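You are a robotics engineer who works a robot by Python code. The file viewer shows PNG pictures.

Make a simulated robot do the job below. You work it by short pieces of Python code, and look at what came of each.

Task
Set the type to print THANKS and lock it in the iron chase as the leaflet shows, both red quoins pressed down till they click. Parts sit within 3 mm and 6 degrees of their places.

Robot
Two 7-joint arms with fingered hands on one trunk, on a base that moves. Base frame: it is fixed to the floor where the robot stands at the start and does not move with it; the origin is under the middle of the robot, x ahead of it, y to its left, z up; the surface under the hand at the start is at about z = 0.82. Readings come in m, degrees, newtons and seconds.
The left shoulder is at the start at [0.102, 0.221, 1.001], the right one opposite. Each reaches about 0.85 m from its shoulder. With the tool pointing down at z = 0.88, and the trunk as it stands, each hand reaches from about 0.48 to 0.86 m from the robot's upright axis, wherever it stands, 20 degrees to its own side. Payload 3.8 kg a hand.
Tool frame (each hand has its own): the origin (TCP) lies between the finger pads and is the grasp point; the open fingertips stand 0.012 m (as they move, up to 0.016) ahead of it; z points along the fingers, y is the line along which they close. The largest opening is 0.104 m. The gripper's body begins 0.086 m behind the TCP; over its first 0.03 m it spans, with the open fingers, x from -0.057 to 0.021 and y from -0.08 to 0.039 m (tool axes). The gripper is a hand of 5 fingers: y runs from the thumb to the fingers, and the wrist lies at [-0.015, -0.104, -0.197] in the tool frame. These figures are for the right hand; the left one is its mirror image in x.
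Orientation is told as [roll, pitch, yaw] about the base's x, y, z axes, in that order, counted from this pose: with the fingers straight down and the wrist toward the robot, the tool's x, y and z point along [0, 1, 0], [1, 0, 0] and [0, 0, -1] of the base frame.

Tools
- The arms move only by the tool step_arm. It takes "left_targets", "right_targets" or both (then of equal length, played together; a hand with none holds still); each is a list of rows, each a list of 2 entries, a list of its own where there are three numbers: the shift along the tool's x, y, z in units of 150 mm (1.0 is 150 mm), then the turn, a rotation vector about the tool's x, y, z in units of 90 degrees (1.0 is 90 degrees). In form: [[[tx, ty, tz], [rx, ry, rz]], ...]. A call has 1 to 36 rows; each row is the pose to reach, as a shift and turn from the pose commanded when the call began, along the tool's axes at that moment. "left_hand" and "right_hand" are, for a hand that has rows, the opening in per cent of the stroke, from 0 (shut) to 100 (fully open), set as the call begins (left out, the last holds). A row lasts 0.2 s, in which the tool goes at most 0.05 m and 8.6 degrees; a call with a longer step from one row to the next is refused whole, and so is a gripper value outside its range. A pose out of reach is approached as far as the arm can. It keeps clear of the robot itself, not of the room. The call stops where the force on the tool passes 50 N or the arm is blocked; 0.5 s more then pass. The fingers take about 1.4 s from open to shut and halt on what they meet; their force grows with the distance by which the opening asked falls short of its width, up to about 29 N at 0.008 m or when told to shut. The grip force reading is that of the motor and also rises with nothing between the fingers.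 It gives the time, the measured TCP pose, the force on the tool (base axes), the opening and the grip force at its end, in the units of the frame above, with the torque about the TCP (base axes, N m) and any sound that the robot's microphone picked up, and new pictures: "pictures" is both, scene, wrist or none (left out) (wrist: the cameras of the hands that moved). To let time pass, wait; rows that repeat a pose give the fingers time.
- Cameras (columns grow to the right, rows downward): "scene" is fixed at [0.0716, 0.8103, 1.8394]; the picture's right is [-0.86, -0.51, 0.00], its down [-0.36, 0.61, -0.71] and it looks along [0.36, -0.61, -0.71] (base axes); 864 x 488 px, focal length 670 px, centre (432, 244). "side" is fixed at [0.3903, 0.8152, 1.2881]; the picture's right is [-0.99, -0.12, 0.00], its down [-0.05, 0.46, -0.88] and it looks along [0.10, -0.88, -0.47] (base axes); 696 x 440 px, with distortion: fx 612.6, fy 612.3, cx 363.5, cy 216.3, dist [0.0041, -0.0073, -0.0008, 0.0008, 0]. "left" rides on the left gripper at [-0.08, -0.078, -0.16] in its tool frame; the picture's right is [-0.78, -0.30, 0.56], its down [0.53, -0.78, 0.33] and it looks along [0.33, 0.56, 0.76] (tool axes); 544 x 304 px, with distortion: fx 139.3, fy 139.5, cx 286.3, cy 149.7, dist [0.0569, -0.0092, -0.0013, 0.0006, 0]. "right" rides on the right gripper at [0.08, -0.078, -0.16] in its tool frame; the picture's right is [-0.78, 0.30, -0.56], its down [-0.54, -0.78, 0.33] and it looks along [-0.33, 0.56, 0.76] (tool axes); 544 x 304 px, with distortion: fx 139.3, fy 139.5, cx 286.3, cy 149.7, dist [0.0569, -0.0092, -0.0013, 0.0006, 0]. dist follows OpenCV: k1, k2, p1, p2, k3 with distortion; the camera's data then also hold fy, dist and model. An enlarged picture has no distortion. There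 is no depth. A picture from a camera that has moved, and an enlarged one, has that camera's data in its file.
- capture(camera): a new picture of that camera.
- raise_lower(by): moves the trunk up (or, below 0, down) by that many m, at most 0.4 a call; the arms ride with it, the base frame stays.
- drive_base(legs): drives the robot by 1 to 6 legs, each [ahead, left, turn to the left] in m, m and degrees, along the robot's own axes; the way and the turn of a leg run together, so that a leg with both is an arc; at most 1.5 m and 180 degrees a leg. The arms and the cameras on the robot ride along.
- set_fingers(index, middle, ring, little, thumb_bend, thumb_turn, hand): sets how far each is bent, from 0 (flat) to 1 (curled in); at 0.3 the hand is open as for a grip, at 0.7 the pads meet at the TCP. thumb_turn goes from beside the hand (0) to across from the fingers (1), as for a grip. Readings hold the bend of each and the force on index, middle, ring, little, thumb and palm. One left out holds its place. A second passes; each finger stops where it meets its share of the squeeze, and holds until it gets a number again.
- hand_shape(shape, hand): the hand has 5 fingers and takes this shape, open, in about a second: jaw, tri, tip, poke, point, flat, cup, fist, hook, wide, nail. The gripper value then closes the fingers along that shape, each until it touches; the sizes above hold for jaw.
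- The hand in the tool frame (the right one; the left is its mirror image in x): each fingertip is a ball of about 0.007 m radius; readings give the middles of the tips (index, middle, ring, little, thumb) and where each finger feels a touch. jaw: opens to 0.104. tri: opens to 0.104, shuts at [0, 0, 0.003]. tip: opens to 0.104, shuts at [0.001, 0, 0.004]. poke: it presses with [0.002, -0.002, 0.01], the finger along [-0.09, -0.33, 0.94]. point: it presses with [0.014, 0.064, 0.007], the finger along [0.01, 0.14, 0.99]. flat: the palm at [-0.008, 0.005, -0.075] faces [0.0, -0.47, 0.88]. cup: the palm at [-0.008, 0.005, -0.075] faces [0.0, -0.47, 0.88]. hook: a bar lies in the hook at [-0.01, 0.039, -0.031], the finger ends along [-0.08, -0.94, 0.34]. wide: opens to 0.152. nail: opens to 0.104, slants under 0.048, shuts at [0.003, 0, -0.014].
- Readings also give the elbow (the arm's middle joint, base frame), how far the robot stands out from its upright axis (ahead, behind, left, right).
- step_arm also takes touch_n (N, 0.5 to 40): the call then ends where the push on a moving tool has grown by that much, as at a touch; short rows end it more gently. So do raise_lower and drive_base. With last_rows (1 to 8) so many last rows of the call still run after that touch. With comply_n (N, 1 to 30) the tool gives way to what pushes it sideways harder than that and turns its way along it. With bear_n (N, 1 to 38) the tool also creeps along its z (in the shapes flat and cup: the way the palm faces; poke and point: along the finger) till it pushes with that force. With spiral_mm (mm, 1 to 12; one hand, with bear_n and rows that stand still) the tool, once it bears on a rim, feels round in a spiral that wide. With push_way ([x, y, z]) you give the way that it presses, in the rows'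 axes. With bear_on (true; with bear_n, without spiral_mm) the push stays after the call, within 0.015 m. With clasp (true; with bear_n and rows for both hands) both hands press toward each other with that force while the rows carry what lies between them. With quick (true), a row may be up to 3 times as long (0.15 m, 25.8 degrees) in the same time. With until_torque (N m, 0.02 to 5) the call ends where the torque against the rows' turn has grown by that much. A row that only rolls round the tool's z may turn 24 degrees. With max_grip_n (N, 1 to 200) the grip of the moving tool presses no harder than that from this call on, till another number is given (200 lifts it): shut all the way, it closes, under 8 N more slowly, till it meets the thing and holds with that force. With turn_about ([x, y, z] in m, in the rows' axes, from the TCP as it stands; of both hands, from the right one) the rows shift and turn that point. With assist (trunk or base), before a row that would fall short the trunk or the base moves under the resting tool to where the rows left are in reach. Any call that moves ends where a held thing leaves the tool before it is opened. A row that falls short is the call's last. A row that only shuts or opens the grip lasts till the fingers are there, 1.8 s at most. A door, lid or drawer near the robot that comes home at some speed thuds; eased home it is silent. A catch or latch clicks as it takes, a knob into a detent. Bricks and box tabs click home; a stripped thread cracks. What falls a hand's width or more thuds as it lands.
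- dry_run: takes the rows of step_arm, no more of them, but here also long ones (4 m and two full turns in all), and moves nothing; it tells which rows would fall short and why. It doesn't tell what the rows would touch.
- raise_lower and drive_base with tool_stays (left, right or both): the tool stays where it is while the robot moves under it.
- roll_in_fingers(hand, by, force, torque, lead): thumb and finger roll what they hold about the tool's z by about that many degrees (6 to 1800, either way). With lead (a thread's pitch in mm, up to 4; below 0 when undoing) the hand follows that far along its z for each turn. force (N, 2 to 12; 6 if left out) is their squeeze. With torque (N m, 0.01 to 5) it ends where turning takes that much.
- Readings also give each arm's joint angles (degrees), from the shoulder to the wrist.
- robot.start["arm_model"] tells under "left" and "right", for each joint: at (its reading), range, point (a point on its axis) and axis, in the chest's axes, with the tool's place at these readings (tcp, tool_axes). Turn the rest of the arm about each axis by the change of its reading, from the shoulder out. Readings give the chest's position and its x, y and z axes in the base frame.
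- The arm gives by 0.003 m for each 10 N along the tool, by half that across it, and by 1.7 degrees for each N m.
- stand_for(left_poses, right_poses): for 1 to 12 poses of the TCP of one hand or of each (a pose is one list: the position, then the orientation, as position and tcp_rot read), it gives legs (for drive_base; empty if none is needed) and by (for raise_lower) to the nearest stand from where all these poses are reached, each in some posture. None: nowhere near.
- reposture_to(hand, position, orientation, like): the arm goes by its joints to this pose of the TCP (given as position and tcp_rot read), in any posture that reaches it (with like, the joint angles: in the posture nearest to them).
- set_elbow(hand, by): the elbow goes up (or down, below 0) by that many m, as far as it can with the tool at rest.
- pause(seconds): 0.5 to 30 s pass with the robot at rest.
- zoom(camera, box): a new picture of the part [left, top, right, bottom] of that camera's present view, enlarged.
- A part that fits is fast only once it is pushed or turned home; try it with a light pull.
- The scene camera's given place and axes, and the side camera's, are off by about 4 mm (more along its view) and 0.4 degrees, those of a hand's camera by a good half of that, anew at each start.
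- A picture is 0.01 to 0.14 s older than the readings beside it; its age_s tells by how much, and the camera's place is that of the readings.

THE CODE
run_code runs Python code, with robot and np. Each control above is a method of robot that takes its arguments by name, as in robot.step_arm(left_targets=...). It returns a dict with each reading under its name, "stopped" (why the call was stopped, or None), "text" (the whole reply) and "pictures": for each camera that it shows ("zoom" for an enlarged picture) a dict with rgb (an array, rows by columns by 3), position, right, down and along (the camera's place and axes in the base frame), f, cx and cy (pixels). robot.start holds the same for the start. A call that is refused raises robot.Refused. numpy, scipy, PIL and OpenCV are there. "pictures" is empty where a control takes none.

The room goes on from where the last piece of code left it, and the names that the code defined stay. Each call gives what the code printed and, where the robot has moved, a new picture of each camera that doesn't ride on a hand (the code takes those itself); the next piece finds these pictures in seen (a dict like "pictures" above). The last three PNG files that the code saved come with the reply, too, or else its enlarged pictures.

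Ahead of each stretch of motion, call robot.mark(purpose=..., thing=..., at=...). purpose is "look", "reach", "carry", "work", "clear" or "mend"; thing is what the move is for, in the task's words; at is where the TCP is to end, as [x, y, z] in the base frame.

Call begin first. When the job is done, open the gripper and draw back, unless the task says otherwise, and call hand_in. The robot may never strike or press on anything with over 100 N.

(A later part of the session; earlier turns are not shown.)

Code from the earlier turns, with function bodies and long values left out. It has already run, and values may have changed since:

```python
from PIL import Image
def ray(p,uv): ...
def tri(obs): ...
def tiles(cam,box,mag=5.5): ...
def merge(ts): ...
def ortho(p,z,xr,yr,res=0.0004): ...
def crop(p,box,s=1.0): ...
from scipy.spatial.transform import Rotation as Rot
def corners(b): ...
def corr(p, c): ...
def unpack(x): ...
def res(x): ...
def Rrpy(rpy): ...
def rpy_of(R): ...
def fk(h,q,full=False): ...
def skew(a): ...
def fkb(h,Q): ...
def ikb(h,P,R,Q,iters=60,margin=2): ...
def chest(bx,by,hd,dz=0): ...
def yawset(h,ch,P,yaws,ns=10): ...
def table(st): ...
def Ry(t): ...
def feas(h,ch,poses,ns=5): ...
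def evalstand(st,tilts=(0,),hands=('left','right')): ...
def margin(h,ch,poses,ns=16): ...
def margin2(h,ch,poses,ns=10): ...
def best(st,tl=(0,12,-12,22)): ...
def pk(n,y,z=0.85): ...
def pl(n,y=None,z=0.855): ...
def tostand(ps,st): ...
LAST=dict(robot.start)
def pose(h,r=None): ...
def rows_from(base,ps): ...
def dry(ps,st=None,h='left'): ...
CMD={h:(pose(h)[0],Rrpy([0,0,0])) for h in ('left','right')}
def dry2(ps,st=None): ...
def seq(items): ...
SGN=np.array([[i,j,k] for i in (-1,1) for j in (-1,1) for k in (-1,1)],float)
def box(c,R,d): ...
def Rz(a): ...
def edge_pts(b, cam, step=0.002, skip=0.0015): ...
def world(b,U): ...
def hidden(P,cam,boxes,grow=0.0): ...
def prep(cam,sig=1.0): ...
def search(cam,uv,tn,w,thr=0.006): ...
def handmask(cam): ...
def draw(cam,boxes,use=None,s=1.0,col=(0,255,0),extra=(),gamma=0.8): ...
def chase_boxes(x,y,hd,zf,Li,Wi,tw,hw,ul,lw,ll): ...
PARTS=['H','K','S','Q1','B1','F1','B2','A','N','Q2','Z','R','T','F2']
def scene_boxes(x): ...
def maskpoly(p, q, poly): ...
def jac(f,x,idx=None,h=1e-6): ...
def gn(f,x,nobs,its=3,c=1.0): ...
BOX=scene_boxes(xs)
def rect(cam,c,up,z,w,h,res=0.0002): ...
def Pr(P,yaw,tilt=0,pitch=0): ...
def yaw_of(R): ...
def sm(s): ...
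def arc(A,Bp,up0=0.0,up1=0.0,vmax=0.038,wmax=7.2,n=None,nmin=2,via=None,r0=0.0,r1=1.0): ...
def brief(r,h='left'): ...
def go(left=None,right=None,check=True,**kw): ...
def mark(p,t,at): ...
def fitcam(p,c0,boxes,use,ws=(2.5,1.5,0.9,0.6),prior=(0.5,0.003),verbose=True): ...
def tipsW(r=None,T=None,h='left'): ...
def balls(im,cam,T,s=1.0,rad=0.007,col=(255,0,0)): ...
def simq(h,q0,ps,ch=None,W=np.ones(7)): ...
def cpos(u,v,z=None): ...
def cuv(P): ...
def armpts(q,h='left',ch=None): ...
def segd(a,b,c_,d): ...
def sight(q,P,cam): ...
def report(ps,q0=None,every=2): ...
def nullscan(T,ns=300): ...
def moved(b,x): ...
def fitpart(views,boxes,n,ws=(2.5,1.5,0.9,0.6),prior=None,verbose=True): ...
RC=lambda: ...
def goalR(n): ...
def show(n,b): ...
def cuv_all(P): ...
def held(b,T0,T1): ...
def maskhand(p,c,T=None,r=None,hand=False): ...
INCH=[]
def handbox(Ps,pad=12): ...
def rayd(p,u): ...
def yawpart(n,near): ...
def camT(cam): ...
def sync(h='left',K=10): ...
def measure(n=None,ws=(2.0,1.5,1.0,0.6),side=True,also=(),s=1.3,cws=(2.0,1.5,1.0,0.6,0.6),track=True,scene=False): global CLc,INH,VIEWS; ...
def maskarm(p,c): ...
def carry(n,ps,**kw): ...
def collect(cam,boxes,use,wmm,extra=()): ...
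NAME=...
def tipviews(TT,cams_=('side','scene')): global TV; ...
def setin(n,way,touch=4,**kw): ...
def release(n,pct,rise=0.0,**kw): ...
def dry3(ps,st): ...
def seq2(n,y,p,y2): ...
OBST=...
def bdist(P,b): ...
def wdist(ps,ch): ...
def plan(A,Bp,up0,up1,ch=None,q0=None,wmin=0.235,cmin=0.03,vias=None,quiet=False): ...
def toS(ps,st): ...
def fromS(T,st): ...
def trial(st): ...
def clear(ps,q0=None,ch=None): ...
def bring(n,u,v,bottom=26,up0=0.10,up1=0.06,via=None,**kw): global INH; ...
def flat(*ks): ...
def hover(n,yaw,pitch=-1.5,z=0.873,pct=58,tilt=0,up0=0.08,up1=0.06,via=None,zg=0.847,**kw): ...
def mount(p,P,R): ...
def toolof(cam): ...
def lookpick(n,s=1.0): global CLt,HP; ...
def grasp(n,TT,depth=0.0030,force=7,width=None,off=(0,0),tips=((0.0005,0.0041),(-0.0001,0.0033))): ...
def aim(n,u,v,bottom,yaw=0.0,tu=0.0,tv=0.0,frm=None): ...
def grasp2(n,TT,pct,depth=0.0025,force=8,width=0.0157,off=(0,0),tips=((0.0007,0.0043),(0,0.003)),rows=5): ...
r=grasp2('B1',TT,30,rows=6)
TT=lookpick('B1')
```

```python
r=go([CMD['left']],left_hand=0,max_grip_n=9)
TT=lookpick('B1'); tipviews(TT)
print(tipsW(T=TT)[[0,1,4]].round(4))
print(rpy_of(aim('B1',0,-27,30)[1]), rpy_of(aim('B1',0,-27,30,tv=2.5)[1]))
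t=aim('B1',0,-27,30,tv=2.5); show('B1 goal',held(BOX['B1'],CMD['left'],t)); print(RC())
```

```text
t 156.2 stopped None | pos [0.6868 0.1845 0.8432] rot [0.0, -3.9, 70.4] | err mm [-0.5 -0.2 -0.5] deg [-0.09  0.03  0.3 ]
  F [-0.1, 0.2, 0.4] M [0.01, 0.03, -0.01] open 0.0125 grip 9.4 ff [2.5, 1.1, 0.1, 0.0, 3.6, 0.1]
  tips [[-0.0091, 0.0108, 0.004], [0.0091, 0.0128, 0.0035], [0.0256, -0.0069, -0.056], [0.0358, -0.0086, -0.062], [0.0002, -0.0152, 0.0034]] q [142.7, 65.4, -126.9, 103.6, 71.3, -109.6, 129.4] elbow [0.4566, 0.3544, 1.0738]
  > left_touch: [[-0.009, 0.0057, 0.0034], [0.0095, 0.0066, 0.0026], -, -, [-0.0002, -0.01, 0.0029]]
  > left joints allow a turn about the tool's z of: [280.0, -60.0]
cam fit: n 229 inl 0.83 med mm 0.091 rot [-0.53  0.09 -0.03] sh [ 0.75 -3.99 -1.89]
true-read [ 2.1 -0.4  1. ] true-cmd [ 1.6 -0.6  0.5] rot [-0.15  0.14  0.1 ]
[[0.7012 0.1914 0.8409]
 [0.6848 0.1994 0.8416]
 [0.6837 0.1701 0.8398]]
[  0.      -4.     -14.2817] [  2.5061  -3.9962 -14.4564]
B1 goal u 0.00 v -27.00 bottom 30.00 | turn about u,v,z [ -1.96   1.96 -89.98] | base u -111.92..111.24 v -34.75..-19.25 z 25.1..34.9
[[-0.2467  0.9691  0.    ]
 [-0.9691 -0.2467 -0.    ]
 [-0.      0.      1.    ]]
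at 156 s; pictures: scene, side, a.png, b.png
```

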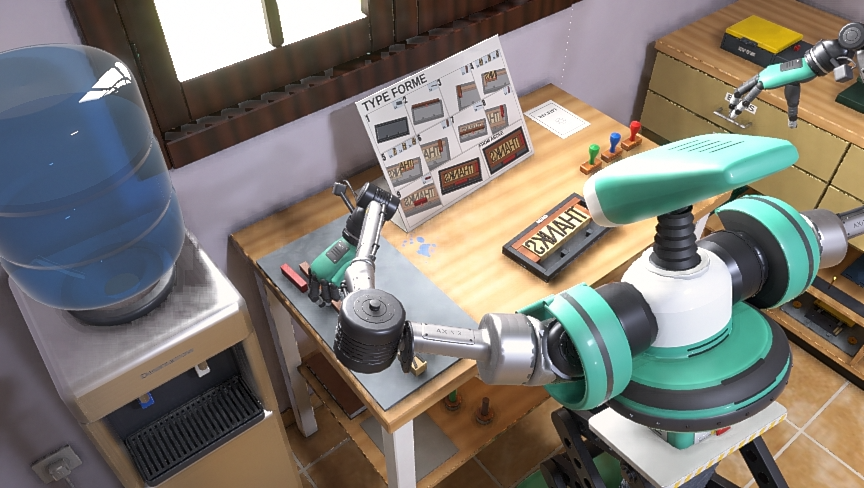

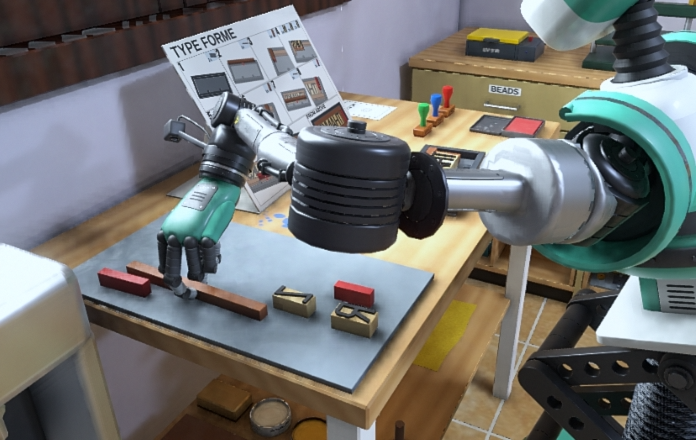

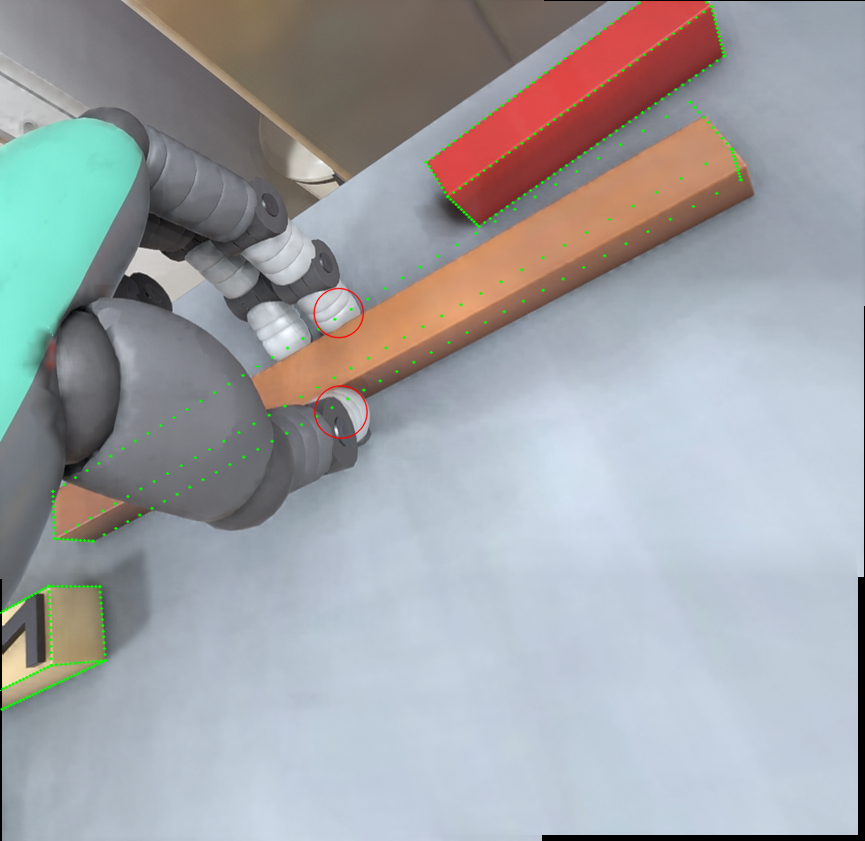

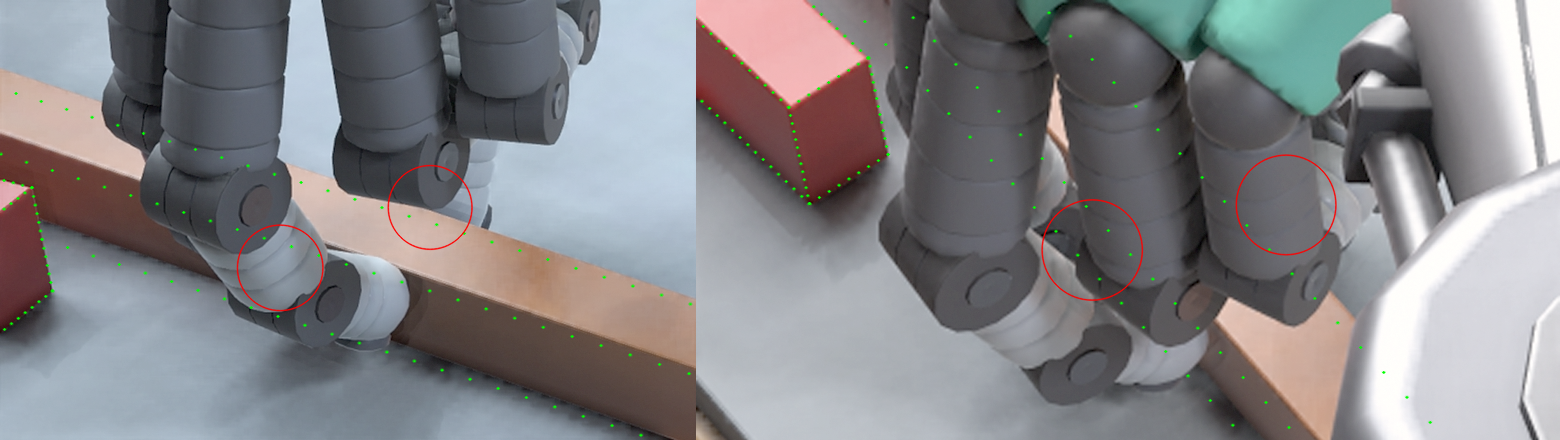

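```python
bs={k:BOX[k] for k in PARTS if k not in INCH}
V=[corr(HP,CLt)]
b=fitpart(V,bs,'B1',ws=(6,4,3,2,1,0.6),prior=[0.02,0.002,0.1,0.004,0.004,0.0003])
print(b[0],np.degrees(Rot.from_matrix(b[1]).as_euler('xyz')))
bs['B1']=b; Image.fromarray(draw(V[0],bs)).save('a.png'); B1fit=b
```

```text
B1 fit n [92] inl 0.89 med 0.075 sd [0.43 0.11 0.09 0.17 0.12 0.23]
[0.6886 0.1821 0.8357] [  0.5367   0.1564 -21.0253]
at 156 s; pictures: a.png
```

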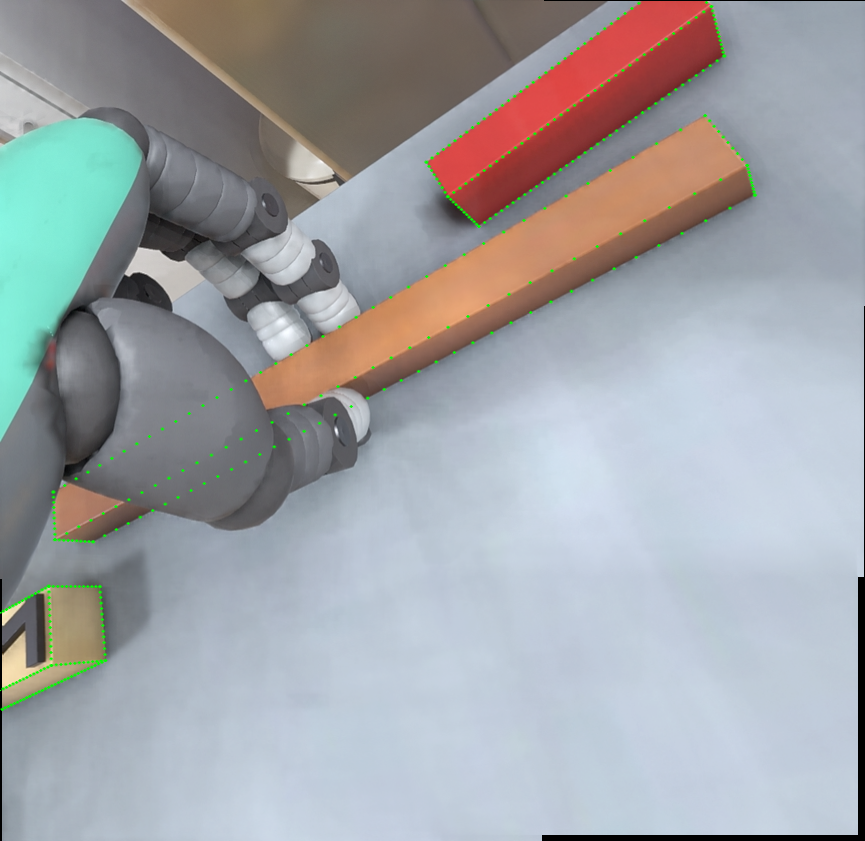

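```python
BOX['B1']=held(box(B1fit[0],Rz(-21.3),B1fit[2]),TT,CMD['left'])
t=aim('B1',-1.5,-28,35,tv=2.5); print(t[0],rpy_of(t[1]))
L=plan(CMD['left'],t,0.12,0.07)
for i,p in enumerate(L):
    b=held(BOX['B1'],CMD['left'],p); pts=[b[0]+b[1][:,0]*s for s in np.linspace(-0.112,0.112,9)]
    dl=min(bdist(q,OBST['leaflet']) for q in pts)
    dp=min((min(bdist(q,BOX[k]) for q in pts)-0.011,k) for k in ('Q1','Q2','Z','R'))
    print(i,p[0].round(3),rpy_of(p[1]).round(0),'leaflet %.3f'%dl,'parts %.3f %s'%dp,'low %.3f'%(min(q[2] for q in pts)-0.008))
print(robot.dry_run(left_targets=rows_from(CMD['left'],L))['text'].split('\n')[0])
```

```text
[ 0.3473 -0.2102  0.8793] [  2.5861  -3.8744 -12.9547]
plan (0, 0, 1) rows 19 {'leaflet': (0.122, 'hand', 3), 'cooler': (0.116, 'hand', 0), 'bottle': (0.18, 'hand', 1), 'tray': (0.105, 'wrist', 0)}
0 [0.687 0.185 0.85 ] [ 0. -4. 70.] leaflet 0.229 parts 0.012 Q1 low 0.833
1 [0.686 0.183 0.868] [ 0. -4. 70.] leaflet 0.226 parts 0.014 Z low 0.852
2 [0.676 0.172 0.894] [ 0. -4. 67.] leaflet 0.206 parts 0.029 Z low 0.878
3 [0.655 0.148 0.912] [ 0. -4. 62.] leaflet 0.167 parts 0.045 Z low 0.896
4 [0.632 0.121 0.923] [ 0. -4. 57.] leaflet 0.126 parts 0.057 Z low 0.906
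5 [0.609 0.093 0.929] [ 1. -4. 51.] leaflet 0.090 parts 0.065 Q2 low 0.912
6 [0.585 0.066 0.934] [ 1. -4. 45.] leaflet 0.072 parts 0.069 Q2 low 0.916
7 [0.561 0.038 0.937] [ 1. -4. 39.] leaflet 0.082 parts 0.078 Q2 low 0.918
8 [0.537 0.01  0.938] [ 1. -4. 33.] leaflet 0.103 parts 0.092 Q2 low 0.919
9 [ 0.513 -0.018  0.939] [ 1. -4. 27.] leaflet 0.124 parts 0.110 Q2 low 0.920
10 [ 0.489 -0.046  0.938] [ 2. -4. 22.] leaflet 0.145 parts 0.129 Q2 low 0.919
11 [ 0.465 -0.074  0.937] [ 2. -4. 16.] leaflet 0.166 parts 0.152 Q2 low 0.917
12 [ 0.441 -0.102  0.935] [ 2. -4. 10.] leaflet 0.188 parts 0.175 Q2 low 0.914
13 [ 0.417 -0.13   0.931] [ 2. -4.  4.] leaflet 0.209 parts 0.201 Q2 low 0.910
14 [ 0.393 -0.157  0.926] [ 2. -4. -2.] leaflet 0.230 parts 0.227 Q2 low 0.905
15 [ 0.369 -0.185  0.917] [ 2. -4. -8.] leaflet 0.251 parts 0.254 Q2 low 0.896
16 [ 0.352 -0.205  0.902] [  3.  -4. -12.] leaflet 0.266 parts 0.274 Q2 low 0.881
17 [ 0.347 -0.21   0.885] [  3.  -4. -13.] leaflet 0.267 parts 0.278 Q2 low 0.864
18 [ 0.347 -0.21   0.879] [  3.  -4. -13.] leaflet 0.266 parts 0.277 Q2 low 0.858
every row is in reach
at 156 s; pictures: scene, side
```

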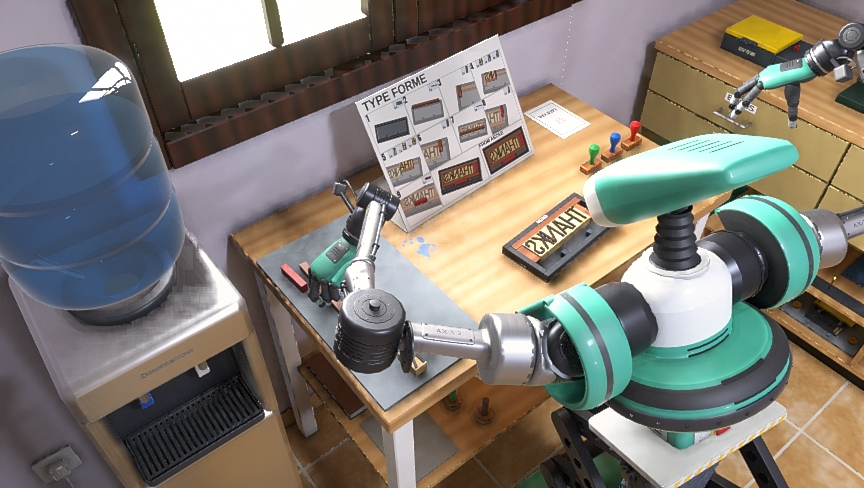

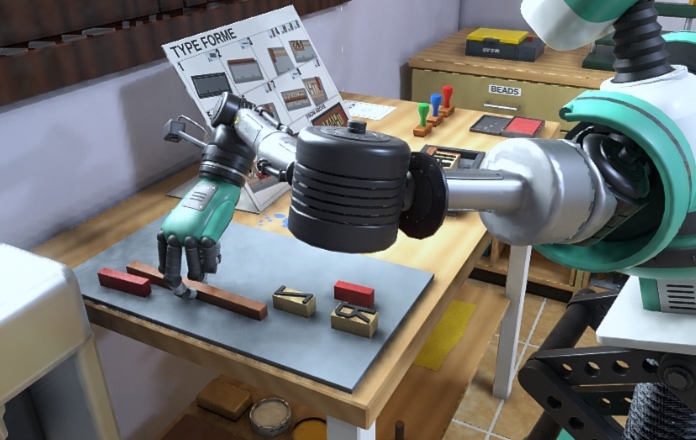

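```python
INH=None
mark('carry',NAME['B1'],t[0]); r=carry('B1',L,max_grip_n=14)
measure('B1',ws=(6,4,3,2,1.2,0.7),cws=(3,2,1.5,1,0.6),scene=True)
```

```text
t 160.5 stopped None | pos [ 0.3474 -0.2114  0.8768] rot [2.6, -3.7, -12.8] | err mm [ 0.1 -1.2 -2.5] deg [0.05 0.17 0.16]
  F [0.2, 0.2, 0.8] M [0.0, -0.02, 0.0] open 0.0097 grip 13.9 ff [7.8, 5.4, 0.0, 0.0, 13.3, 0.0]
  tips [[-0.0092, 0.0096, 0.0051], [0.0094, 0.0108, 0.0035], [0.0249, -0.0039, -0.0659], [0.0368, -0.0045, -0.0701], [-0.0008, -0.0147, 0.0037]] q [144.3, 4.0, -101.0, 116.3, 87.0, -93.3, 124.3] elbow [0.4213, 0.0668, 1.1744]
  > left_touch: [[-0.0088, 0.0053, 0.0038], [0.0097, 0.0071, 0.0027], -, -, [-0.0016, -0.0108, 0.0032]]
  > left joints allow a turn about the tool's z of: [270.0, -70.0]
cam inliers 280 rot [-0.2  -0.15  0.07] sh [ 1.89 -3.98 -1.03]
B1 fit n [84, 86, 49] inl 0.87 med 0.063 sd [0.13 0.36 0.06 0.1  0.17 0.19]
B1 u 0.79 v -26.64 bottom 33.18 | turn about u,v,z [-0.76  4.6  -0.27] | base u -111.19..111.53 v -35.07..-18.41 z 24.1..42.3
at 160 s; pictures: scene, side, a.png, b.png, c.png
```

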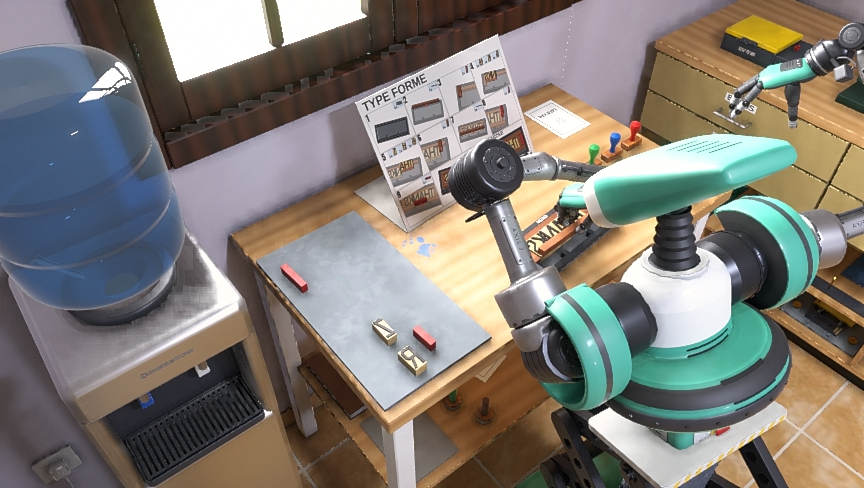

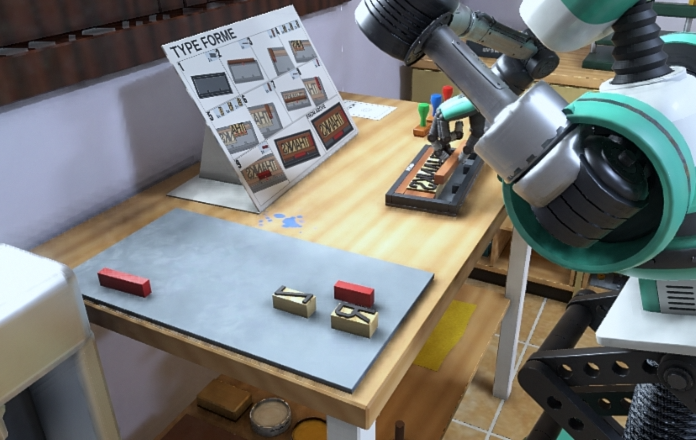

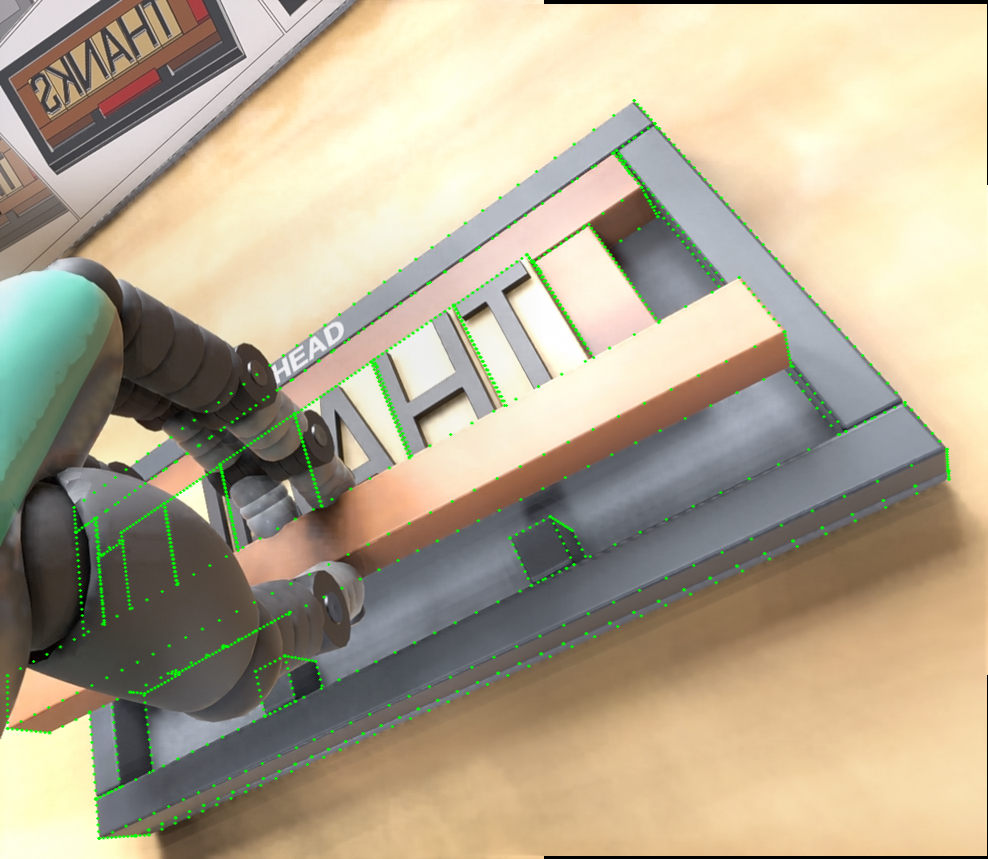

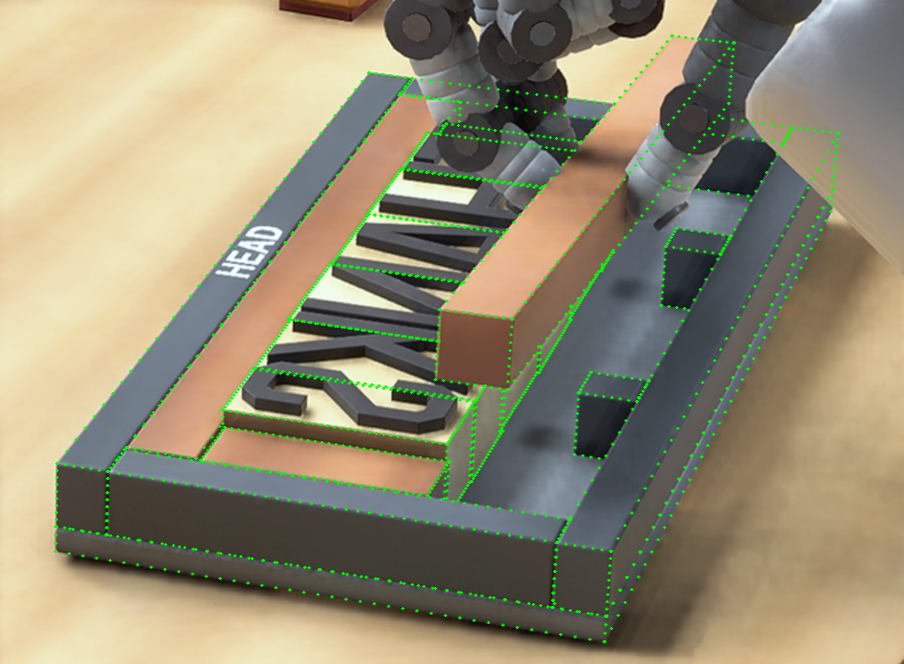

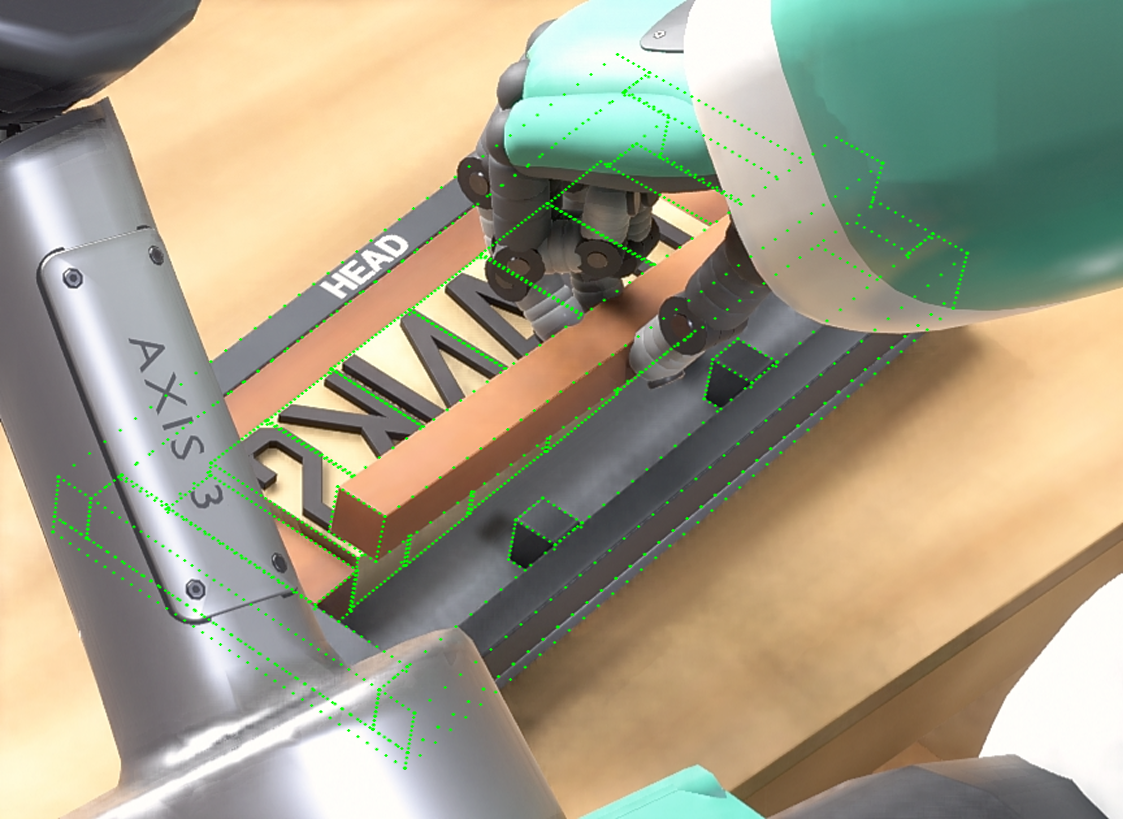

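```python
for k in ('lL','lR','wL','wR','wF','wH','B2','F2','S','K','N','A','H','T','F1'):
    cs=cuv_all(world(BOX[k],SGN)); print(k,cs.min(0).round(1),cs.max(0).round(1))
r=setin('B1',[(0.2,-27.1,29,0,0,4.4),(0.0,-27.2,24,0,0,4.2),(0.3,-27.1,21.2,0,0,4.2)],touch=3,scene=True)
```

```text
lL [-49.8 -49.3   0. ] [-38.1 -36.2  15.2]
lR [ 38.1 -49.3   0. ] [ 49.8 -36.2  15.2]
wL [-124.1  -49.3    0. ] [-112.6   49.3   15.2]
wR [112.6 -49.3   0. ] [124.1  49.3  15.2]
wF [-124.1  -60.8    0. ] [124.1 -49.3  15.2]
wH [-124.1   49.3    0. ] [124.1  60.8  15.2]
B2 [-111.7   33.2   -0.1] [111.6  49.   15.4]
F2 [-112.3  -18.3   -0.1] [-94.7  32.1  15.5]
S [-94.5 -17.7  -0.1] [-71.5  32.7  19.5]
K [-71.  -18.   -0.1] [-43.2  32.4  19.7]
N [-43.5 -17.6  -0.1] [-9.4 32.9 19.7]
A [ -9.4 -18.   -0.1] [22.5 32.5 19.8]
H [ 23.2 -17.5  -0.1] [53.  32.9 19.5]
T [ 52.9 -18.   -0.1] [78.7 32.8 19.8]
F1 [ 78.1 -17.7  -0.1] [95.6 32.7 15.5]
t 161.4 stopped None | pos [ 0.3444 -0.2091  0.8669] rot [2.1, -4.8, -12.9] | err mm [-2.5  0.4 -0.4] deg [-0.1  -0.15 -0.22]
  F [-0.2, 0.6, -1.1] M [-0.03, -0.01, -0.01] open 0.0097 grip 13.3 ff [7.7, 5.6, 0.1, 0.0, 13.2, 0.1]
  tips [[-0.0092, 0.0096, 0.0051], [0.0094, 0.0108, 0.0035], [0.0249, -0.0039, -0.0659], [0.0368, -0.0045, -0.0701], [-0.0008, -0.0147, 0.0037]] q [143.7, 3.3, -102.2, 117.5, 85.2, -92.9, 126.7] elbow [0.4259, 0.0632, 1.1729]
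  > left_touch: [[-0.0092, 0.0053, 0.0044], [0.0088, 0.0061, 0.0033], -, -, [-0.0009, -0.0098, 0.0037]]
  > left joints allow a turn about the tool's z of: [270.0, -70.0]
cam inliers 318 rot [-0.12 -0.21 -0.12] sh [ 2.7  -2.31 -0.85]
B1 u -0.44 v -27.05 bottom 21.92 | turn about u,v,z [ 0.35  4.28 -0.19] | base u -112.43..110.38 v -35.11..-18.89 z 13.5..30.3
B1 fit n [86, 107, 50] inl 0.81 med 0.071 sd [0.11 0.34 0.06 0.08 0.18 0.15]
B1 u -0.32 v -27.03 bottom 21.89 | turn about u,v,z [ 0.27  4.31 -0.16] | base u -112.30..110.50 v -35.04..-18.95 z 13.5..30.3
at 161 s; pictures: scene, side, a.png, b.png, c.png
```

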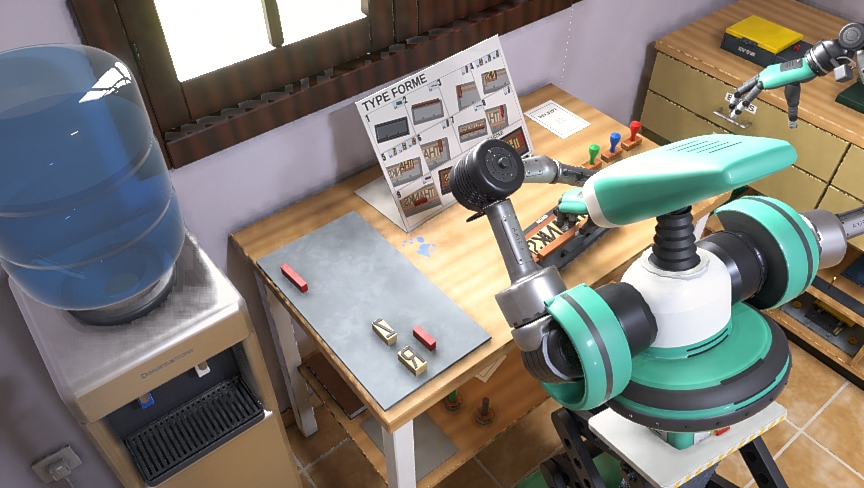

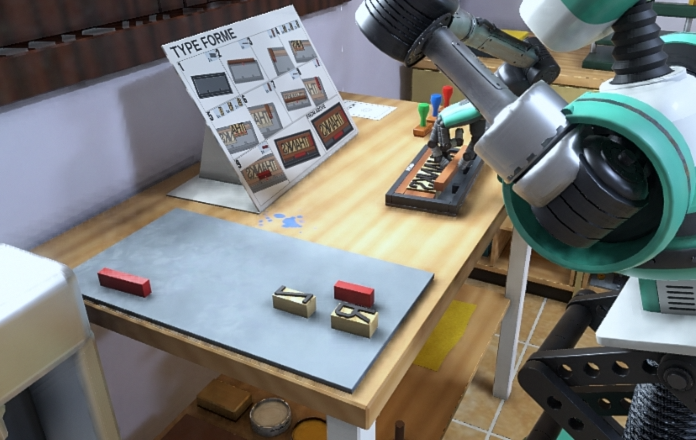

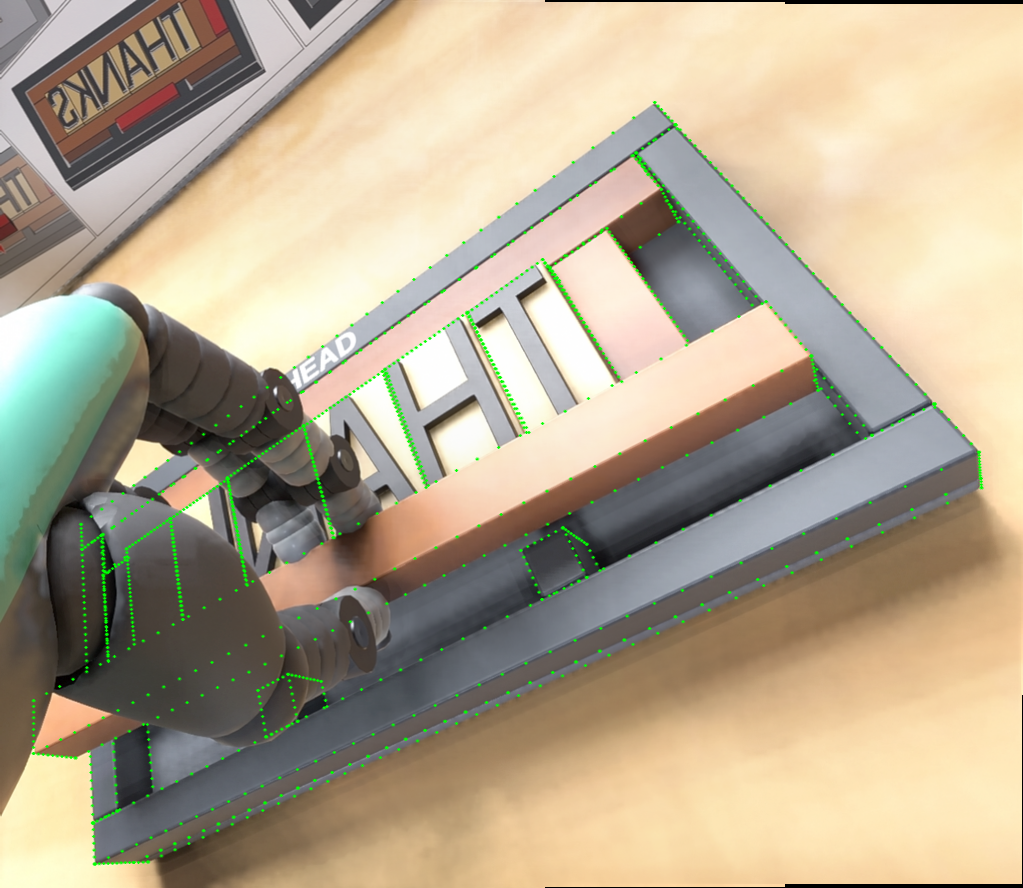

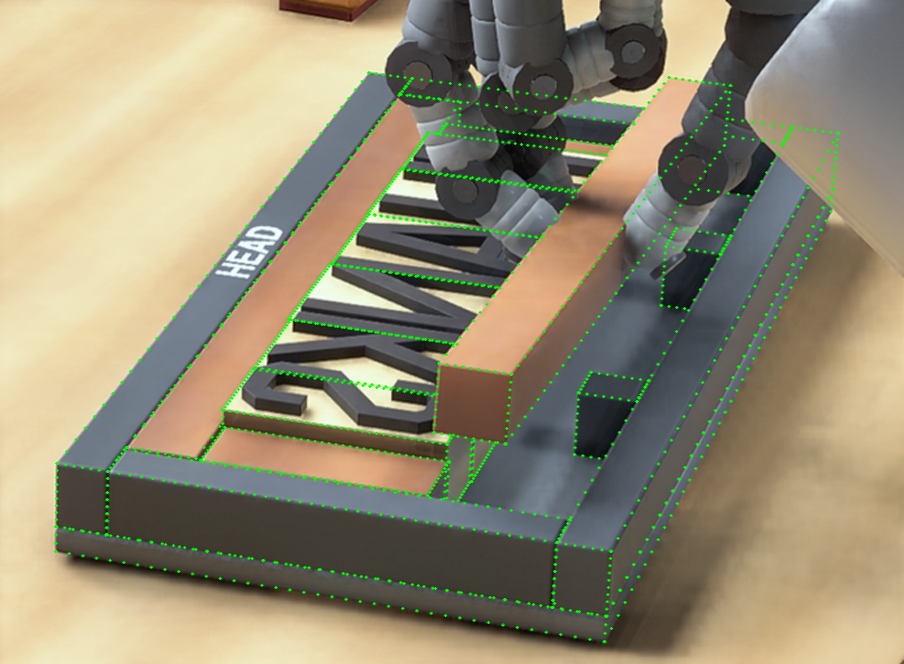

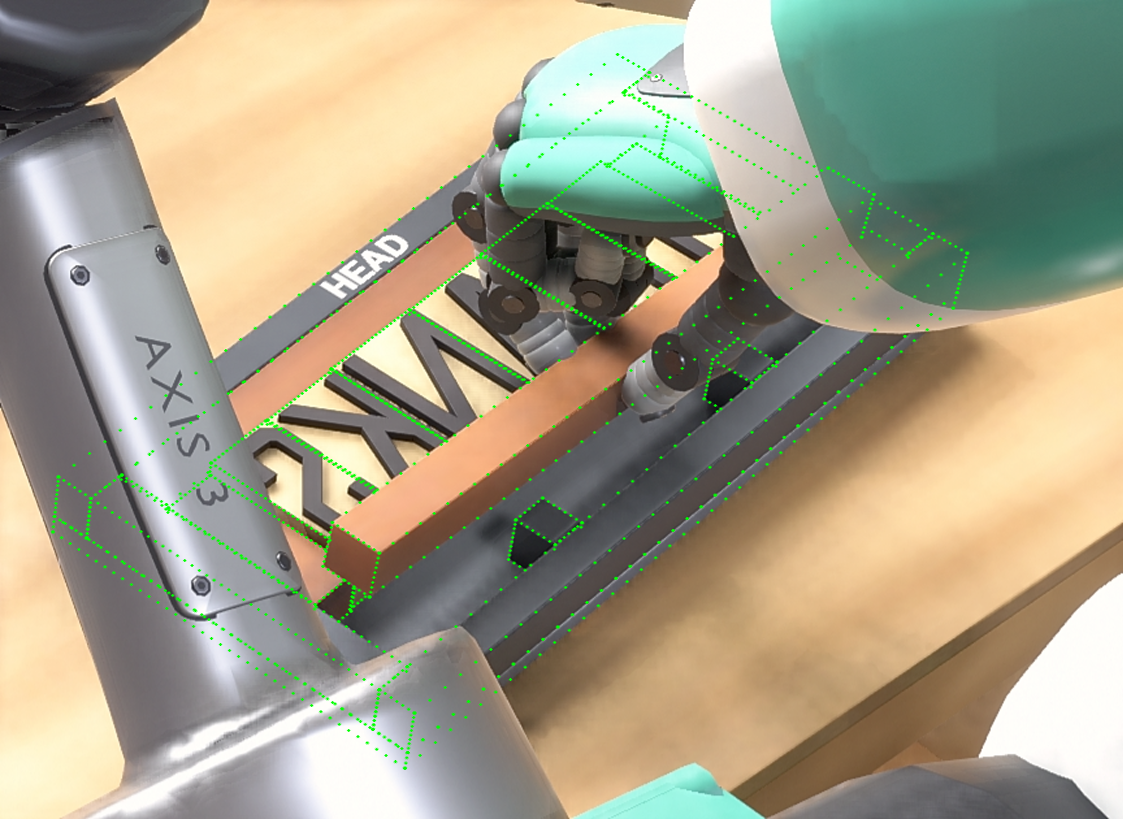

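```python
r=setin('B1',[(0.6,-27.1,21.0,0,0.3,4.2),(1.1,-27.1,20.2,0,0.3,4.2)],touch=3,scene=True)
```

```text
t 162.3 stopped None | pos [ 0.3471 -0.212   0.8645] rot [2.2, -4.8, -12.9] | err mm [ 0.6 -1.2 -1.1] deg [ 0.12 -0.16 -0.37]
  F [-0.2, 0.7, -0.5] M [0.01, 0.02, 0.03] open 0.0097 grip 13.9 ff [7.6, 5.5, 0.0, 0.0, 13.3, 0.0]
  tips [[-0.0092, 0.0096, 0.0051], [0.0094, 0.0108, 0.0035], [0.0249, -0.0039, -0.0659], [0.0368, -0.0045, -0.0701], [-0.0002, -0.0157, 0.0019]] q [143.6, 2.9, -102.3, 117.2, 85.1, -92.9, 126.7] elbow [0.4266, 0.0615, 1.1685]
  > left_touch: [[-0.0083, 0.0059, 0.0046], [0.0093, 0.0072, 0.003], -, -, [-0.0004, -0.0098, 0.0033]]
  > left joints allow a turn about the tool's z of: [270.0, -60.0]
cam inliers 325 rot [-0.05 -0.33 -0.19] sh [ 2.2  -3.76 -1.12]
B1 u 1.16 v -26.97 bottom 20.63 | turn about u,v,z [ 0.39  4.39 -0.16] | base u -110.83..111.95 v -34.96..-18.87 z 12.0..29.3
B1 fit n [86, 97, 47] inl 0.86 med 0.083 sd [0.12 0.35 0.06 0.09 0.16 0.18]
B1 u 1.06 v -26.98 bottom 20.76 | turn about u,v,z [ 0.36  4.12 -0.29] | base u -110.94..111.95 v -35.23..-18.63 z 12.7..28.8
at 162 s; pictures: scene, side, a.png, b.png, c.png
```

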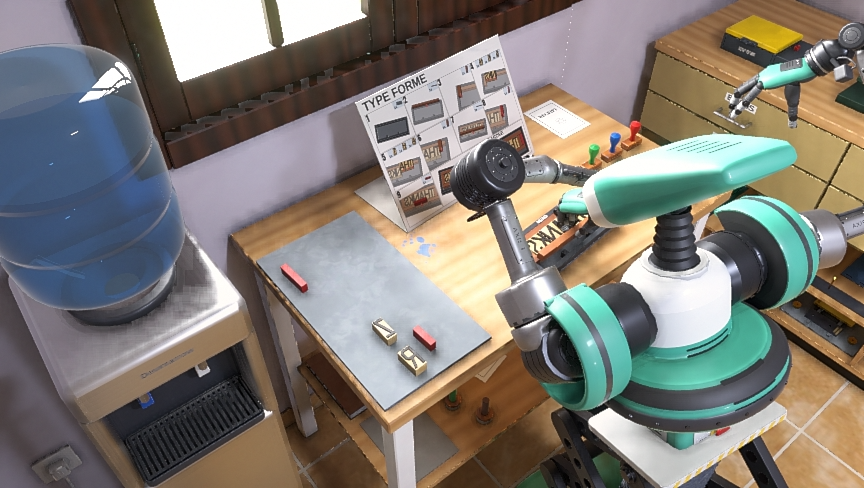

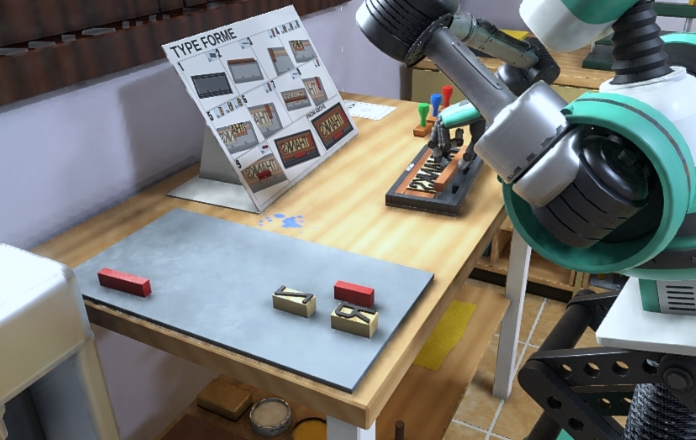

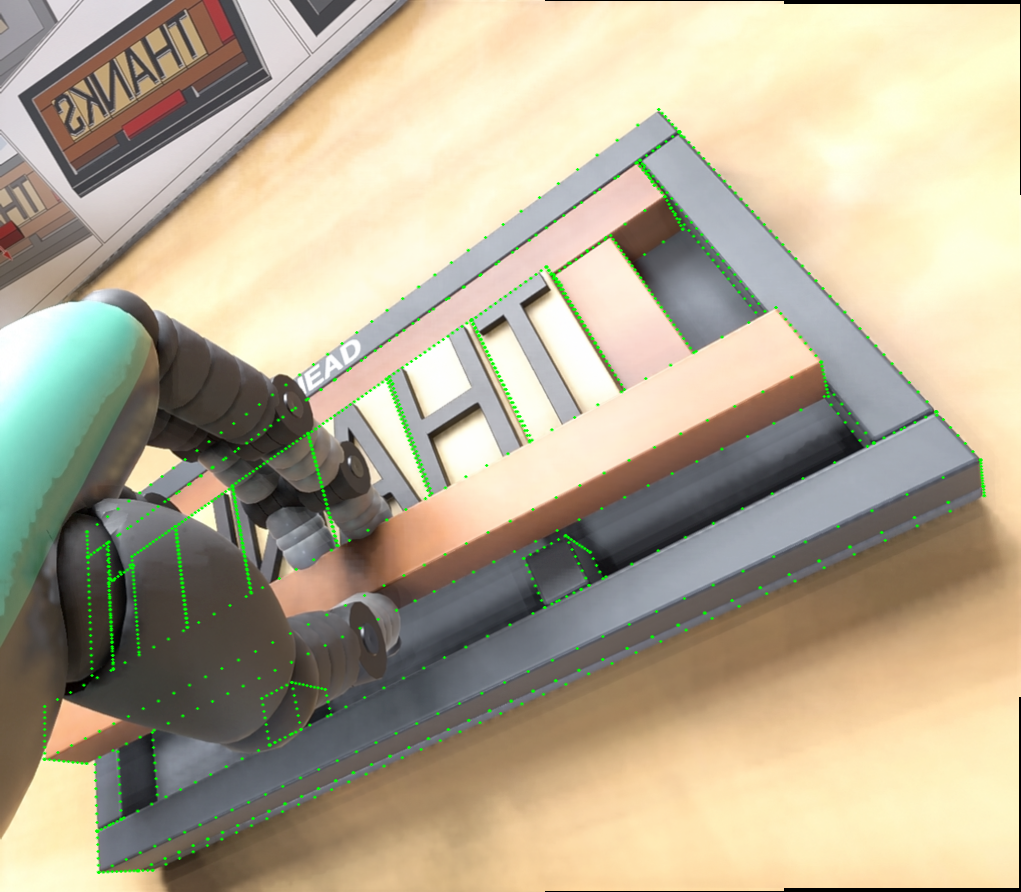

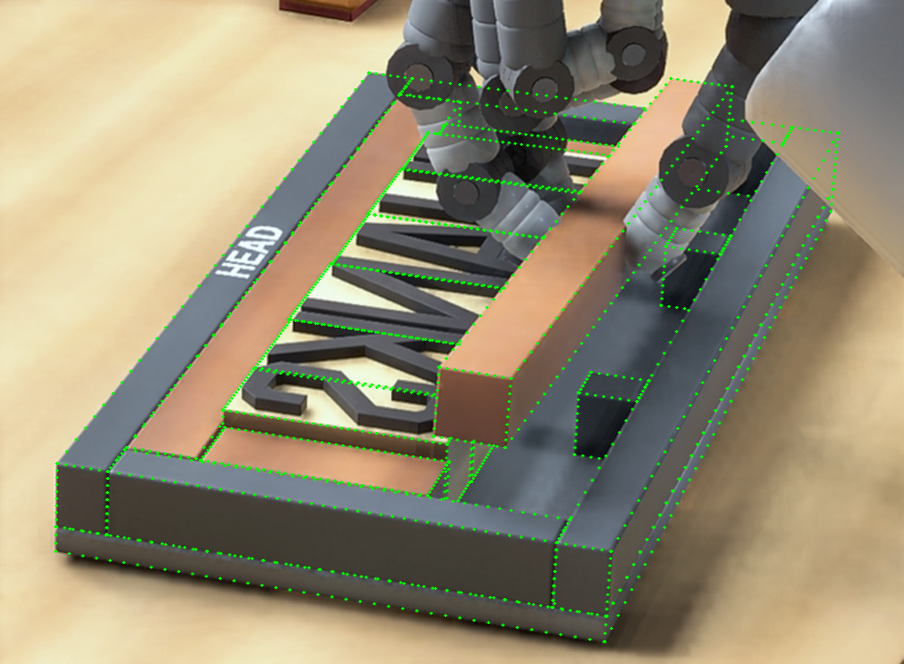

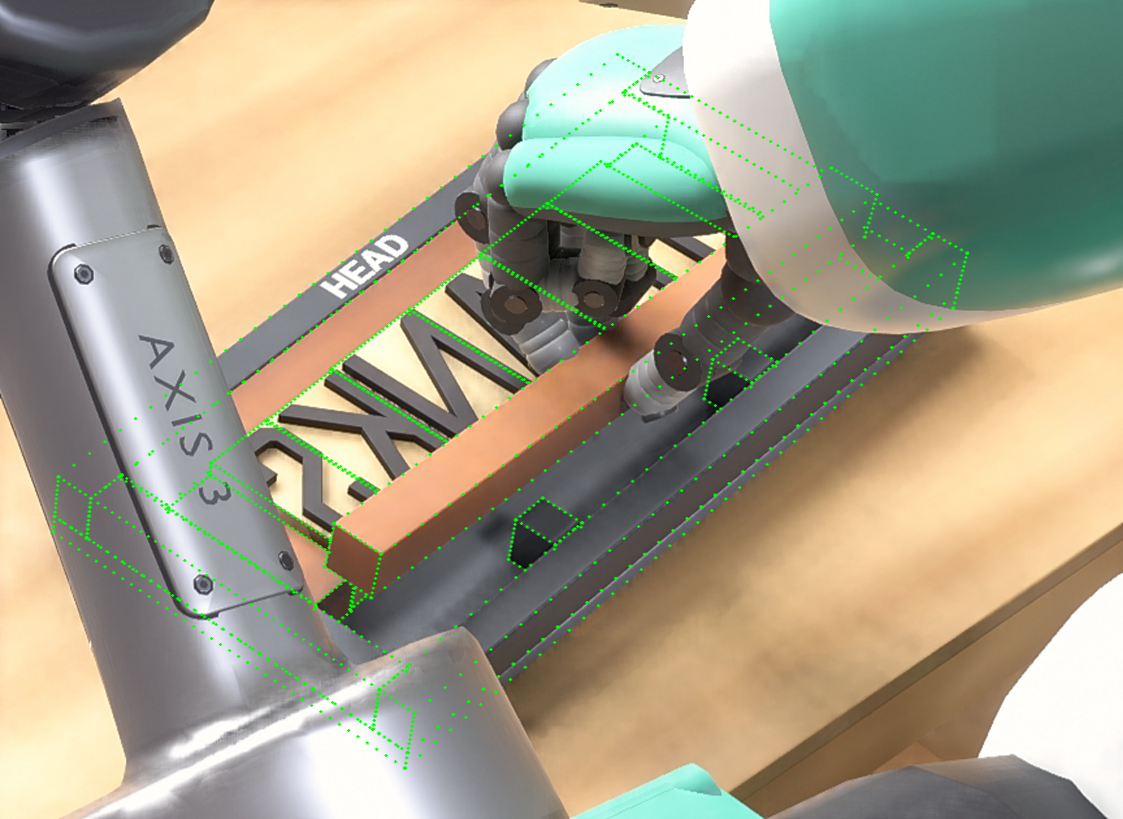

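```python
r=setin('B1',[(1.0,-27.15,20.3,0.12,0.3,4.1)],touch=3,scene=True)
```

```text
t 162.7 stopped None | pos [ 0.347  -0.2119  0.864 ] rot [2.3, -4.9, -12.3] | err mm [ 0.7 -1.2 -1.1] deg [ 0.2  -0.33 -0.18]
  F [0.6, 0.3, -0.8] M [0.01, 0.0, -0.02] open 0.0097 grip 14.4 ff [7.7, 5.6, 0.0, 0.1, 13.4, 0.0]
  tips [[-0.0092, 0.0096, 0.0051], [0.0094, 0.0108, 0.0035], [0.0249, -0.0039, -0.0659], [0.0368, -0.0045, -0.0701], [-0.0002, -0.0157, 0.0019]] q [143.5, 2.7, -102.3, 117.0, 85.3, -93.1, 127.0] elbow [0.4231, 0.0612, 1.1692]
  > left_touch: [[-0.0092, 0.006, 0.0043], [0.009, 0.0073, 0.0031], -, -, [-0.0011, -0.0096, 0.0032]]
  > left joints allow a turn about the tool's z of: [270.0, -60.0]
cam inliers 321 rot [-0.07 -0.37 -0.02] sh [ 2.29 -3.19 -1.99]
B1 u 1.00 v -27.08 bottom 20.31 | turn about u,v,z [0.24 4.08 0.17] | base u -110.99..111.87 v -35.15..-18.95 z 12.3..28.3
B1 fit n [84, 98, 48] inl 0.87 med 0.077 sd [0.12 0.35 0.06 0.09 0.17 0.18]
B1 u 1.06 v -27.12 bottom 20.23 | turn about u,v,z [ 0.23  3.86 -0.13] | base u -110.91..112.00 v -35.07..-19.10 z 12.7..27.8
at 163 s; pictures: scene, side, a.png, b.png, c.png
```

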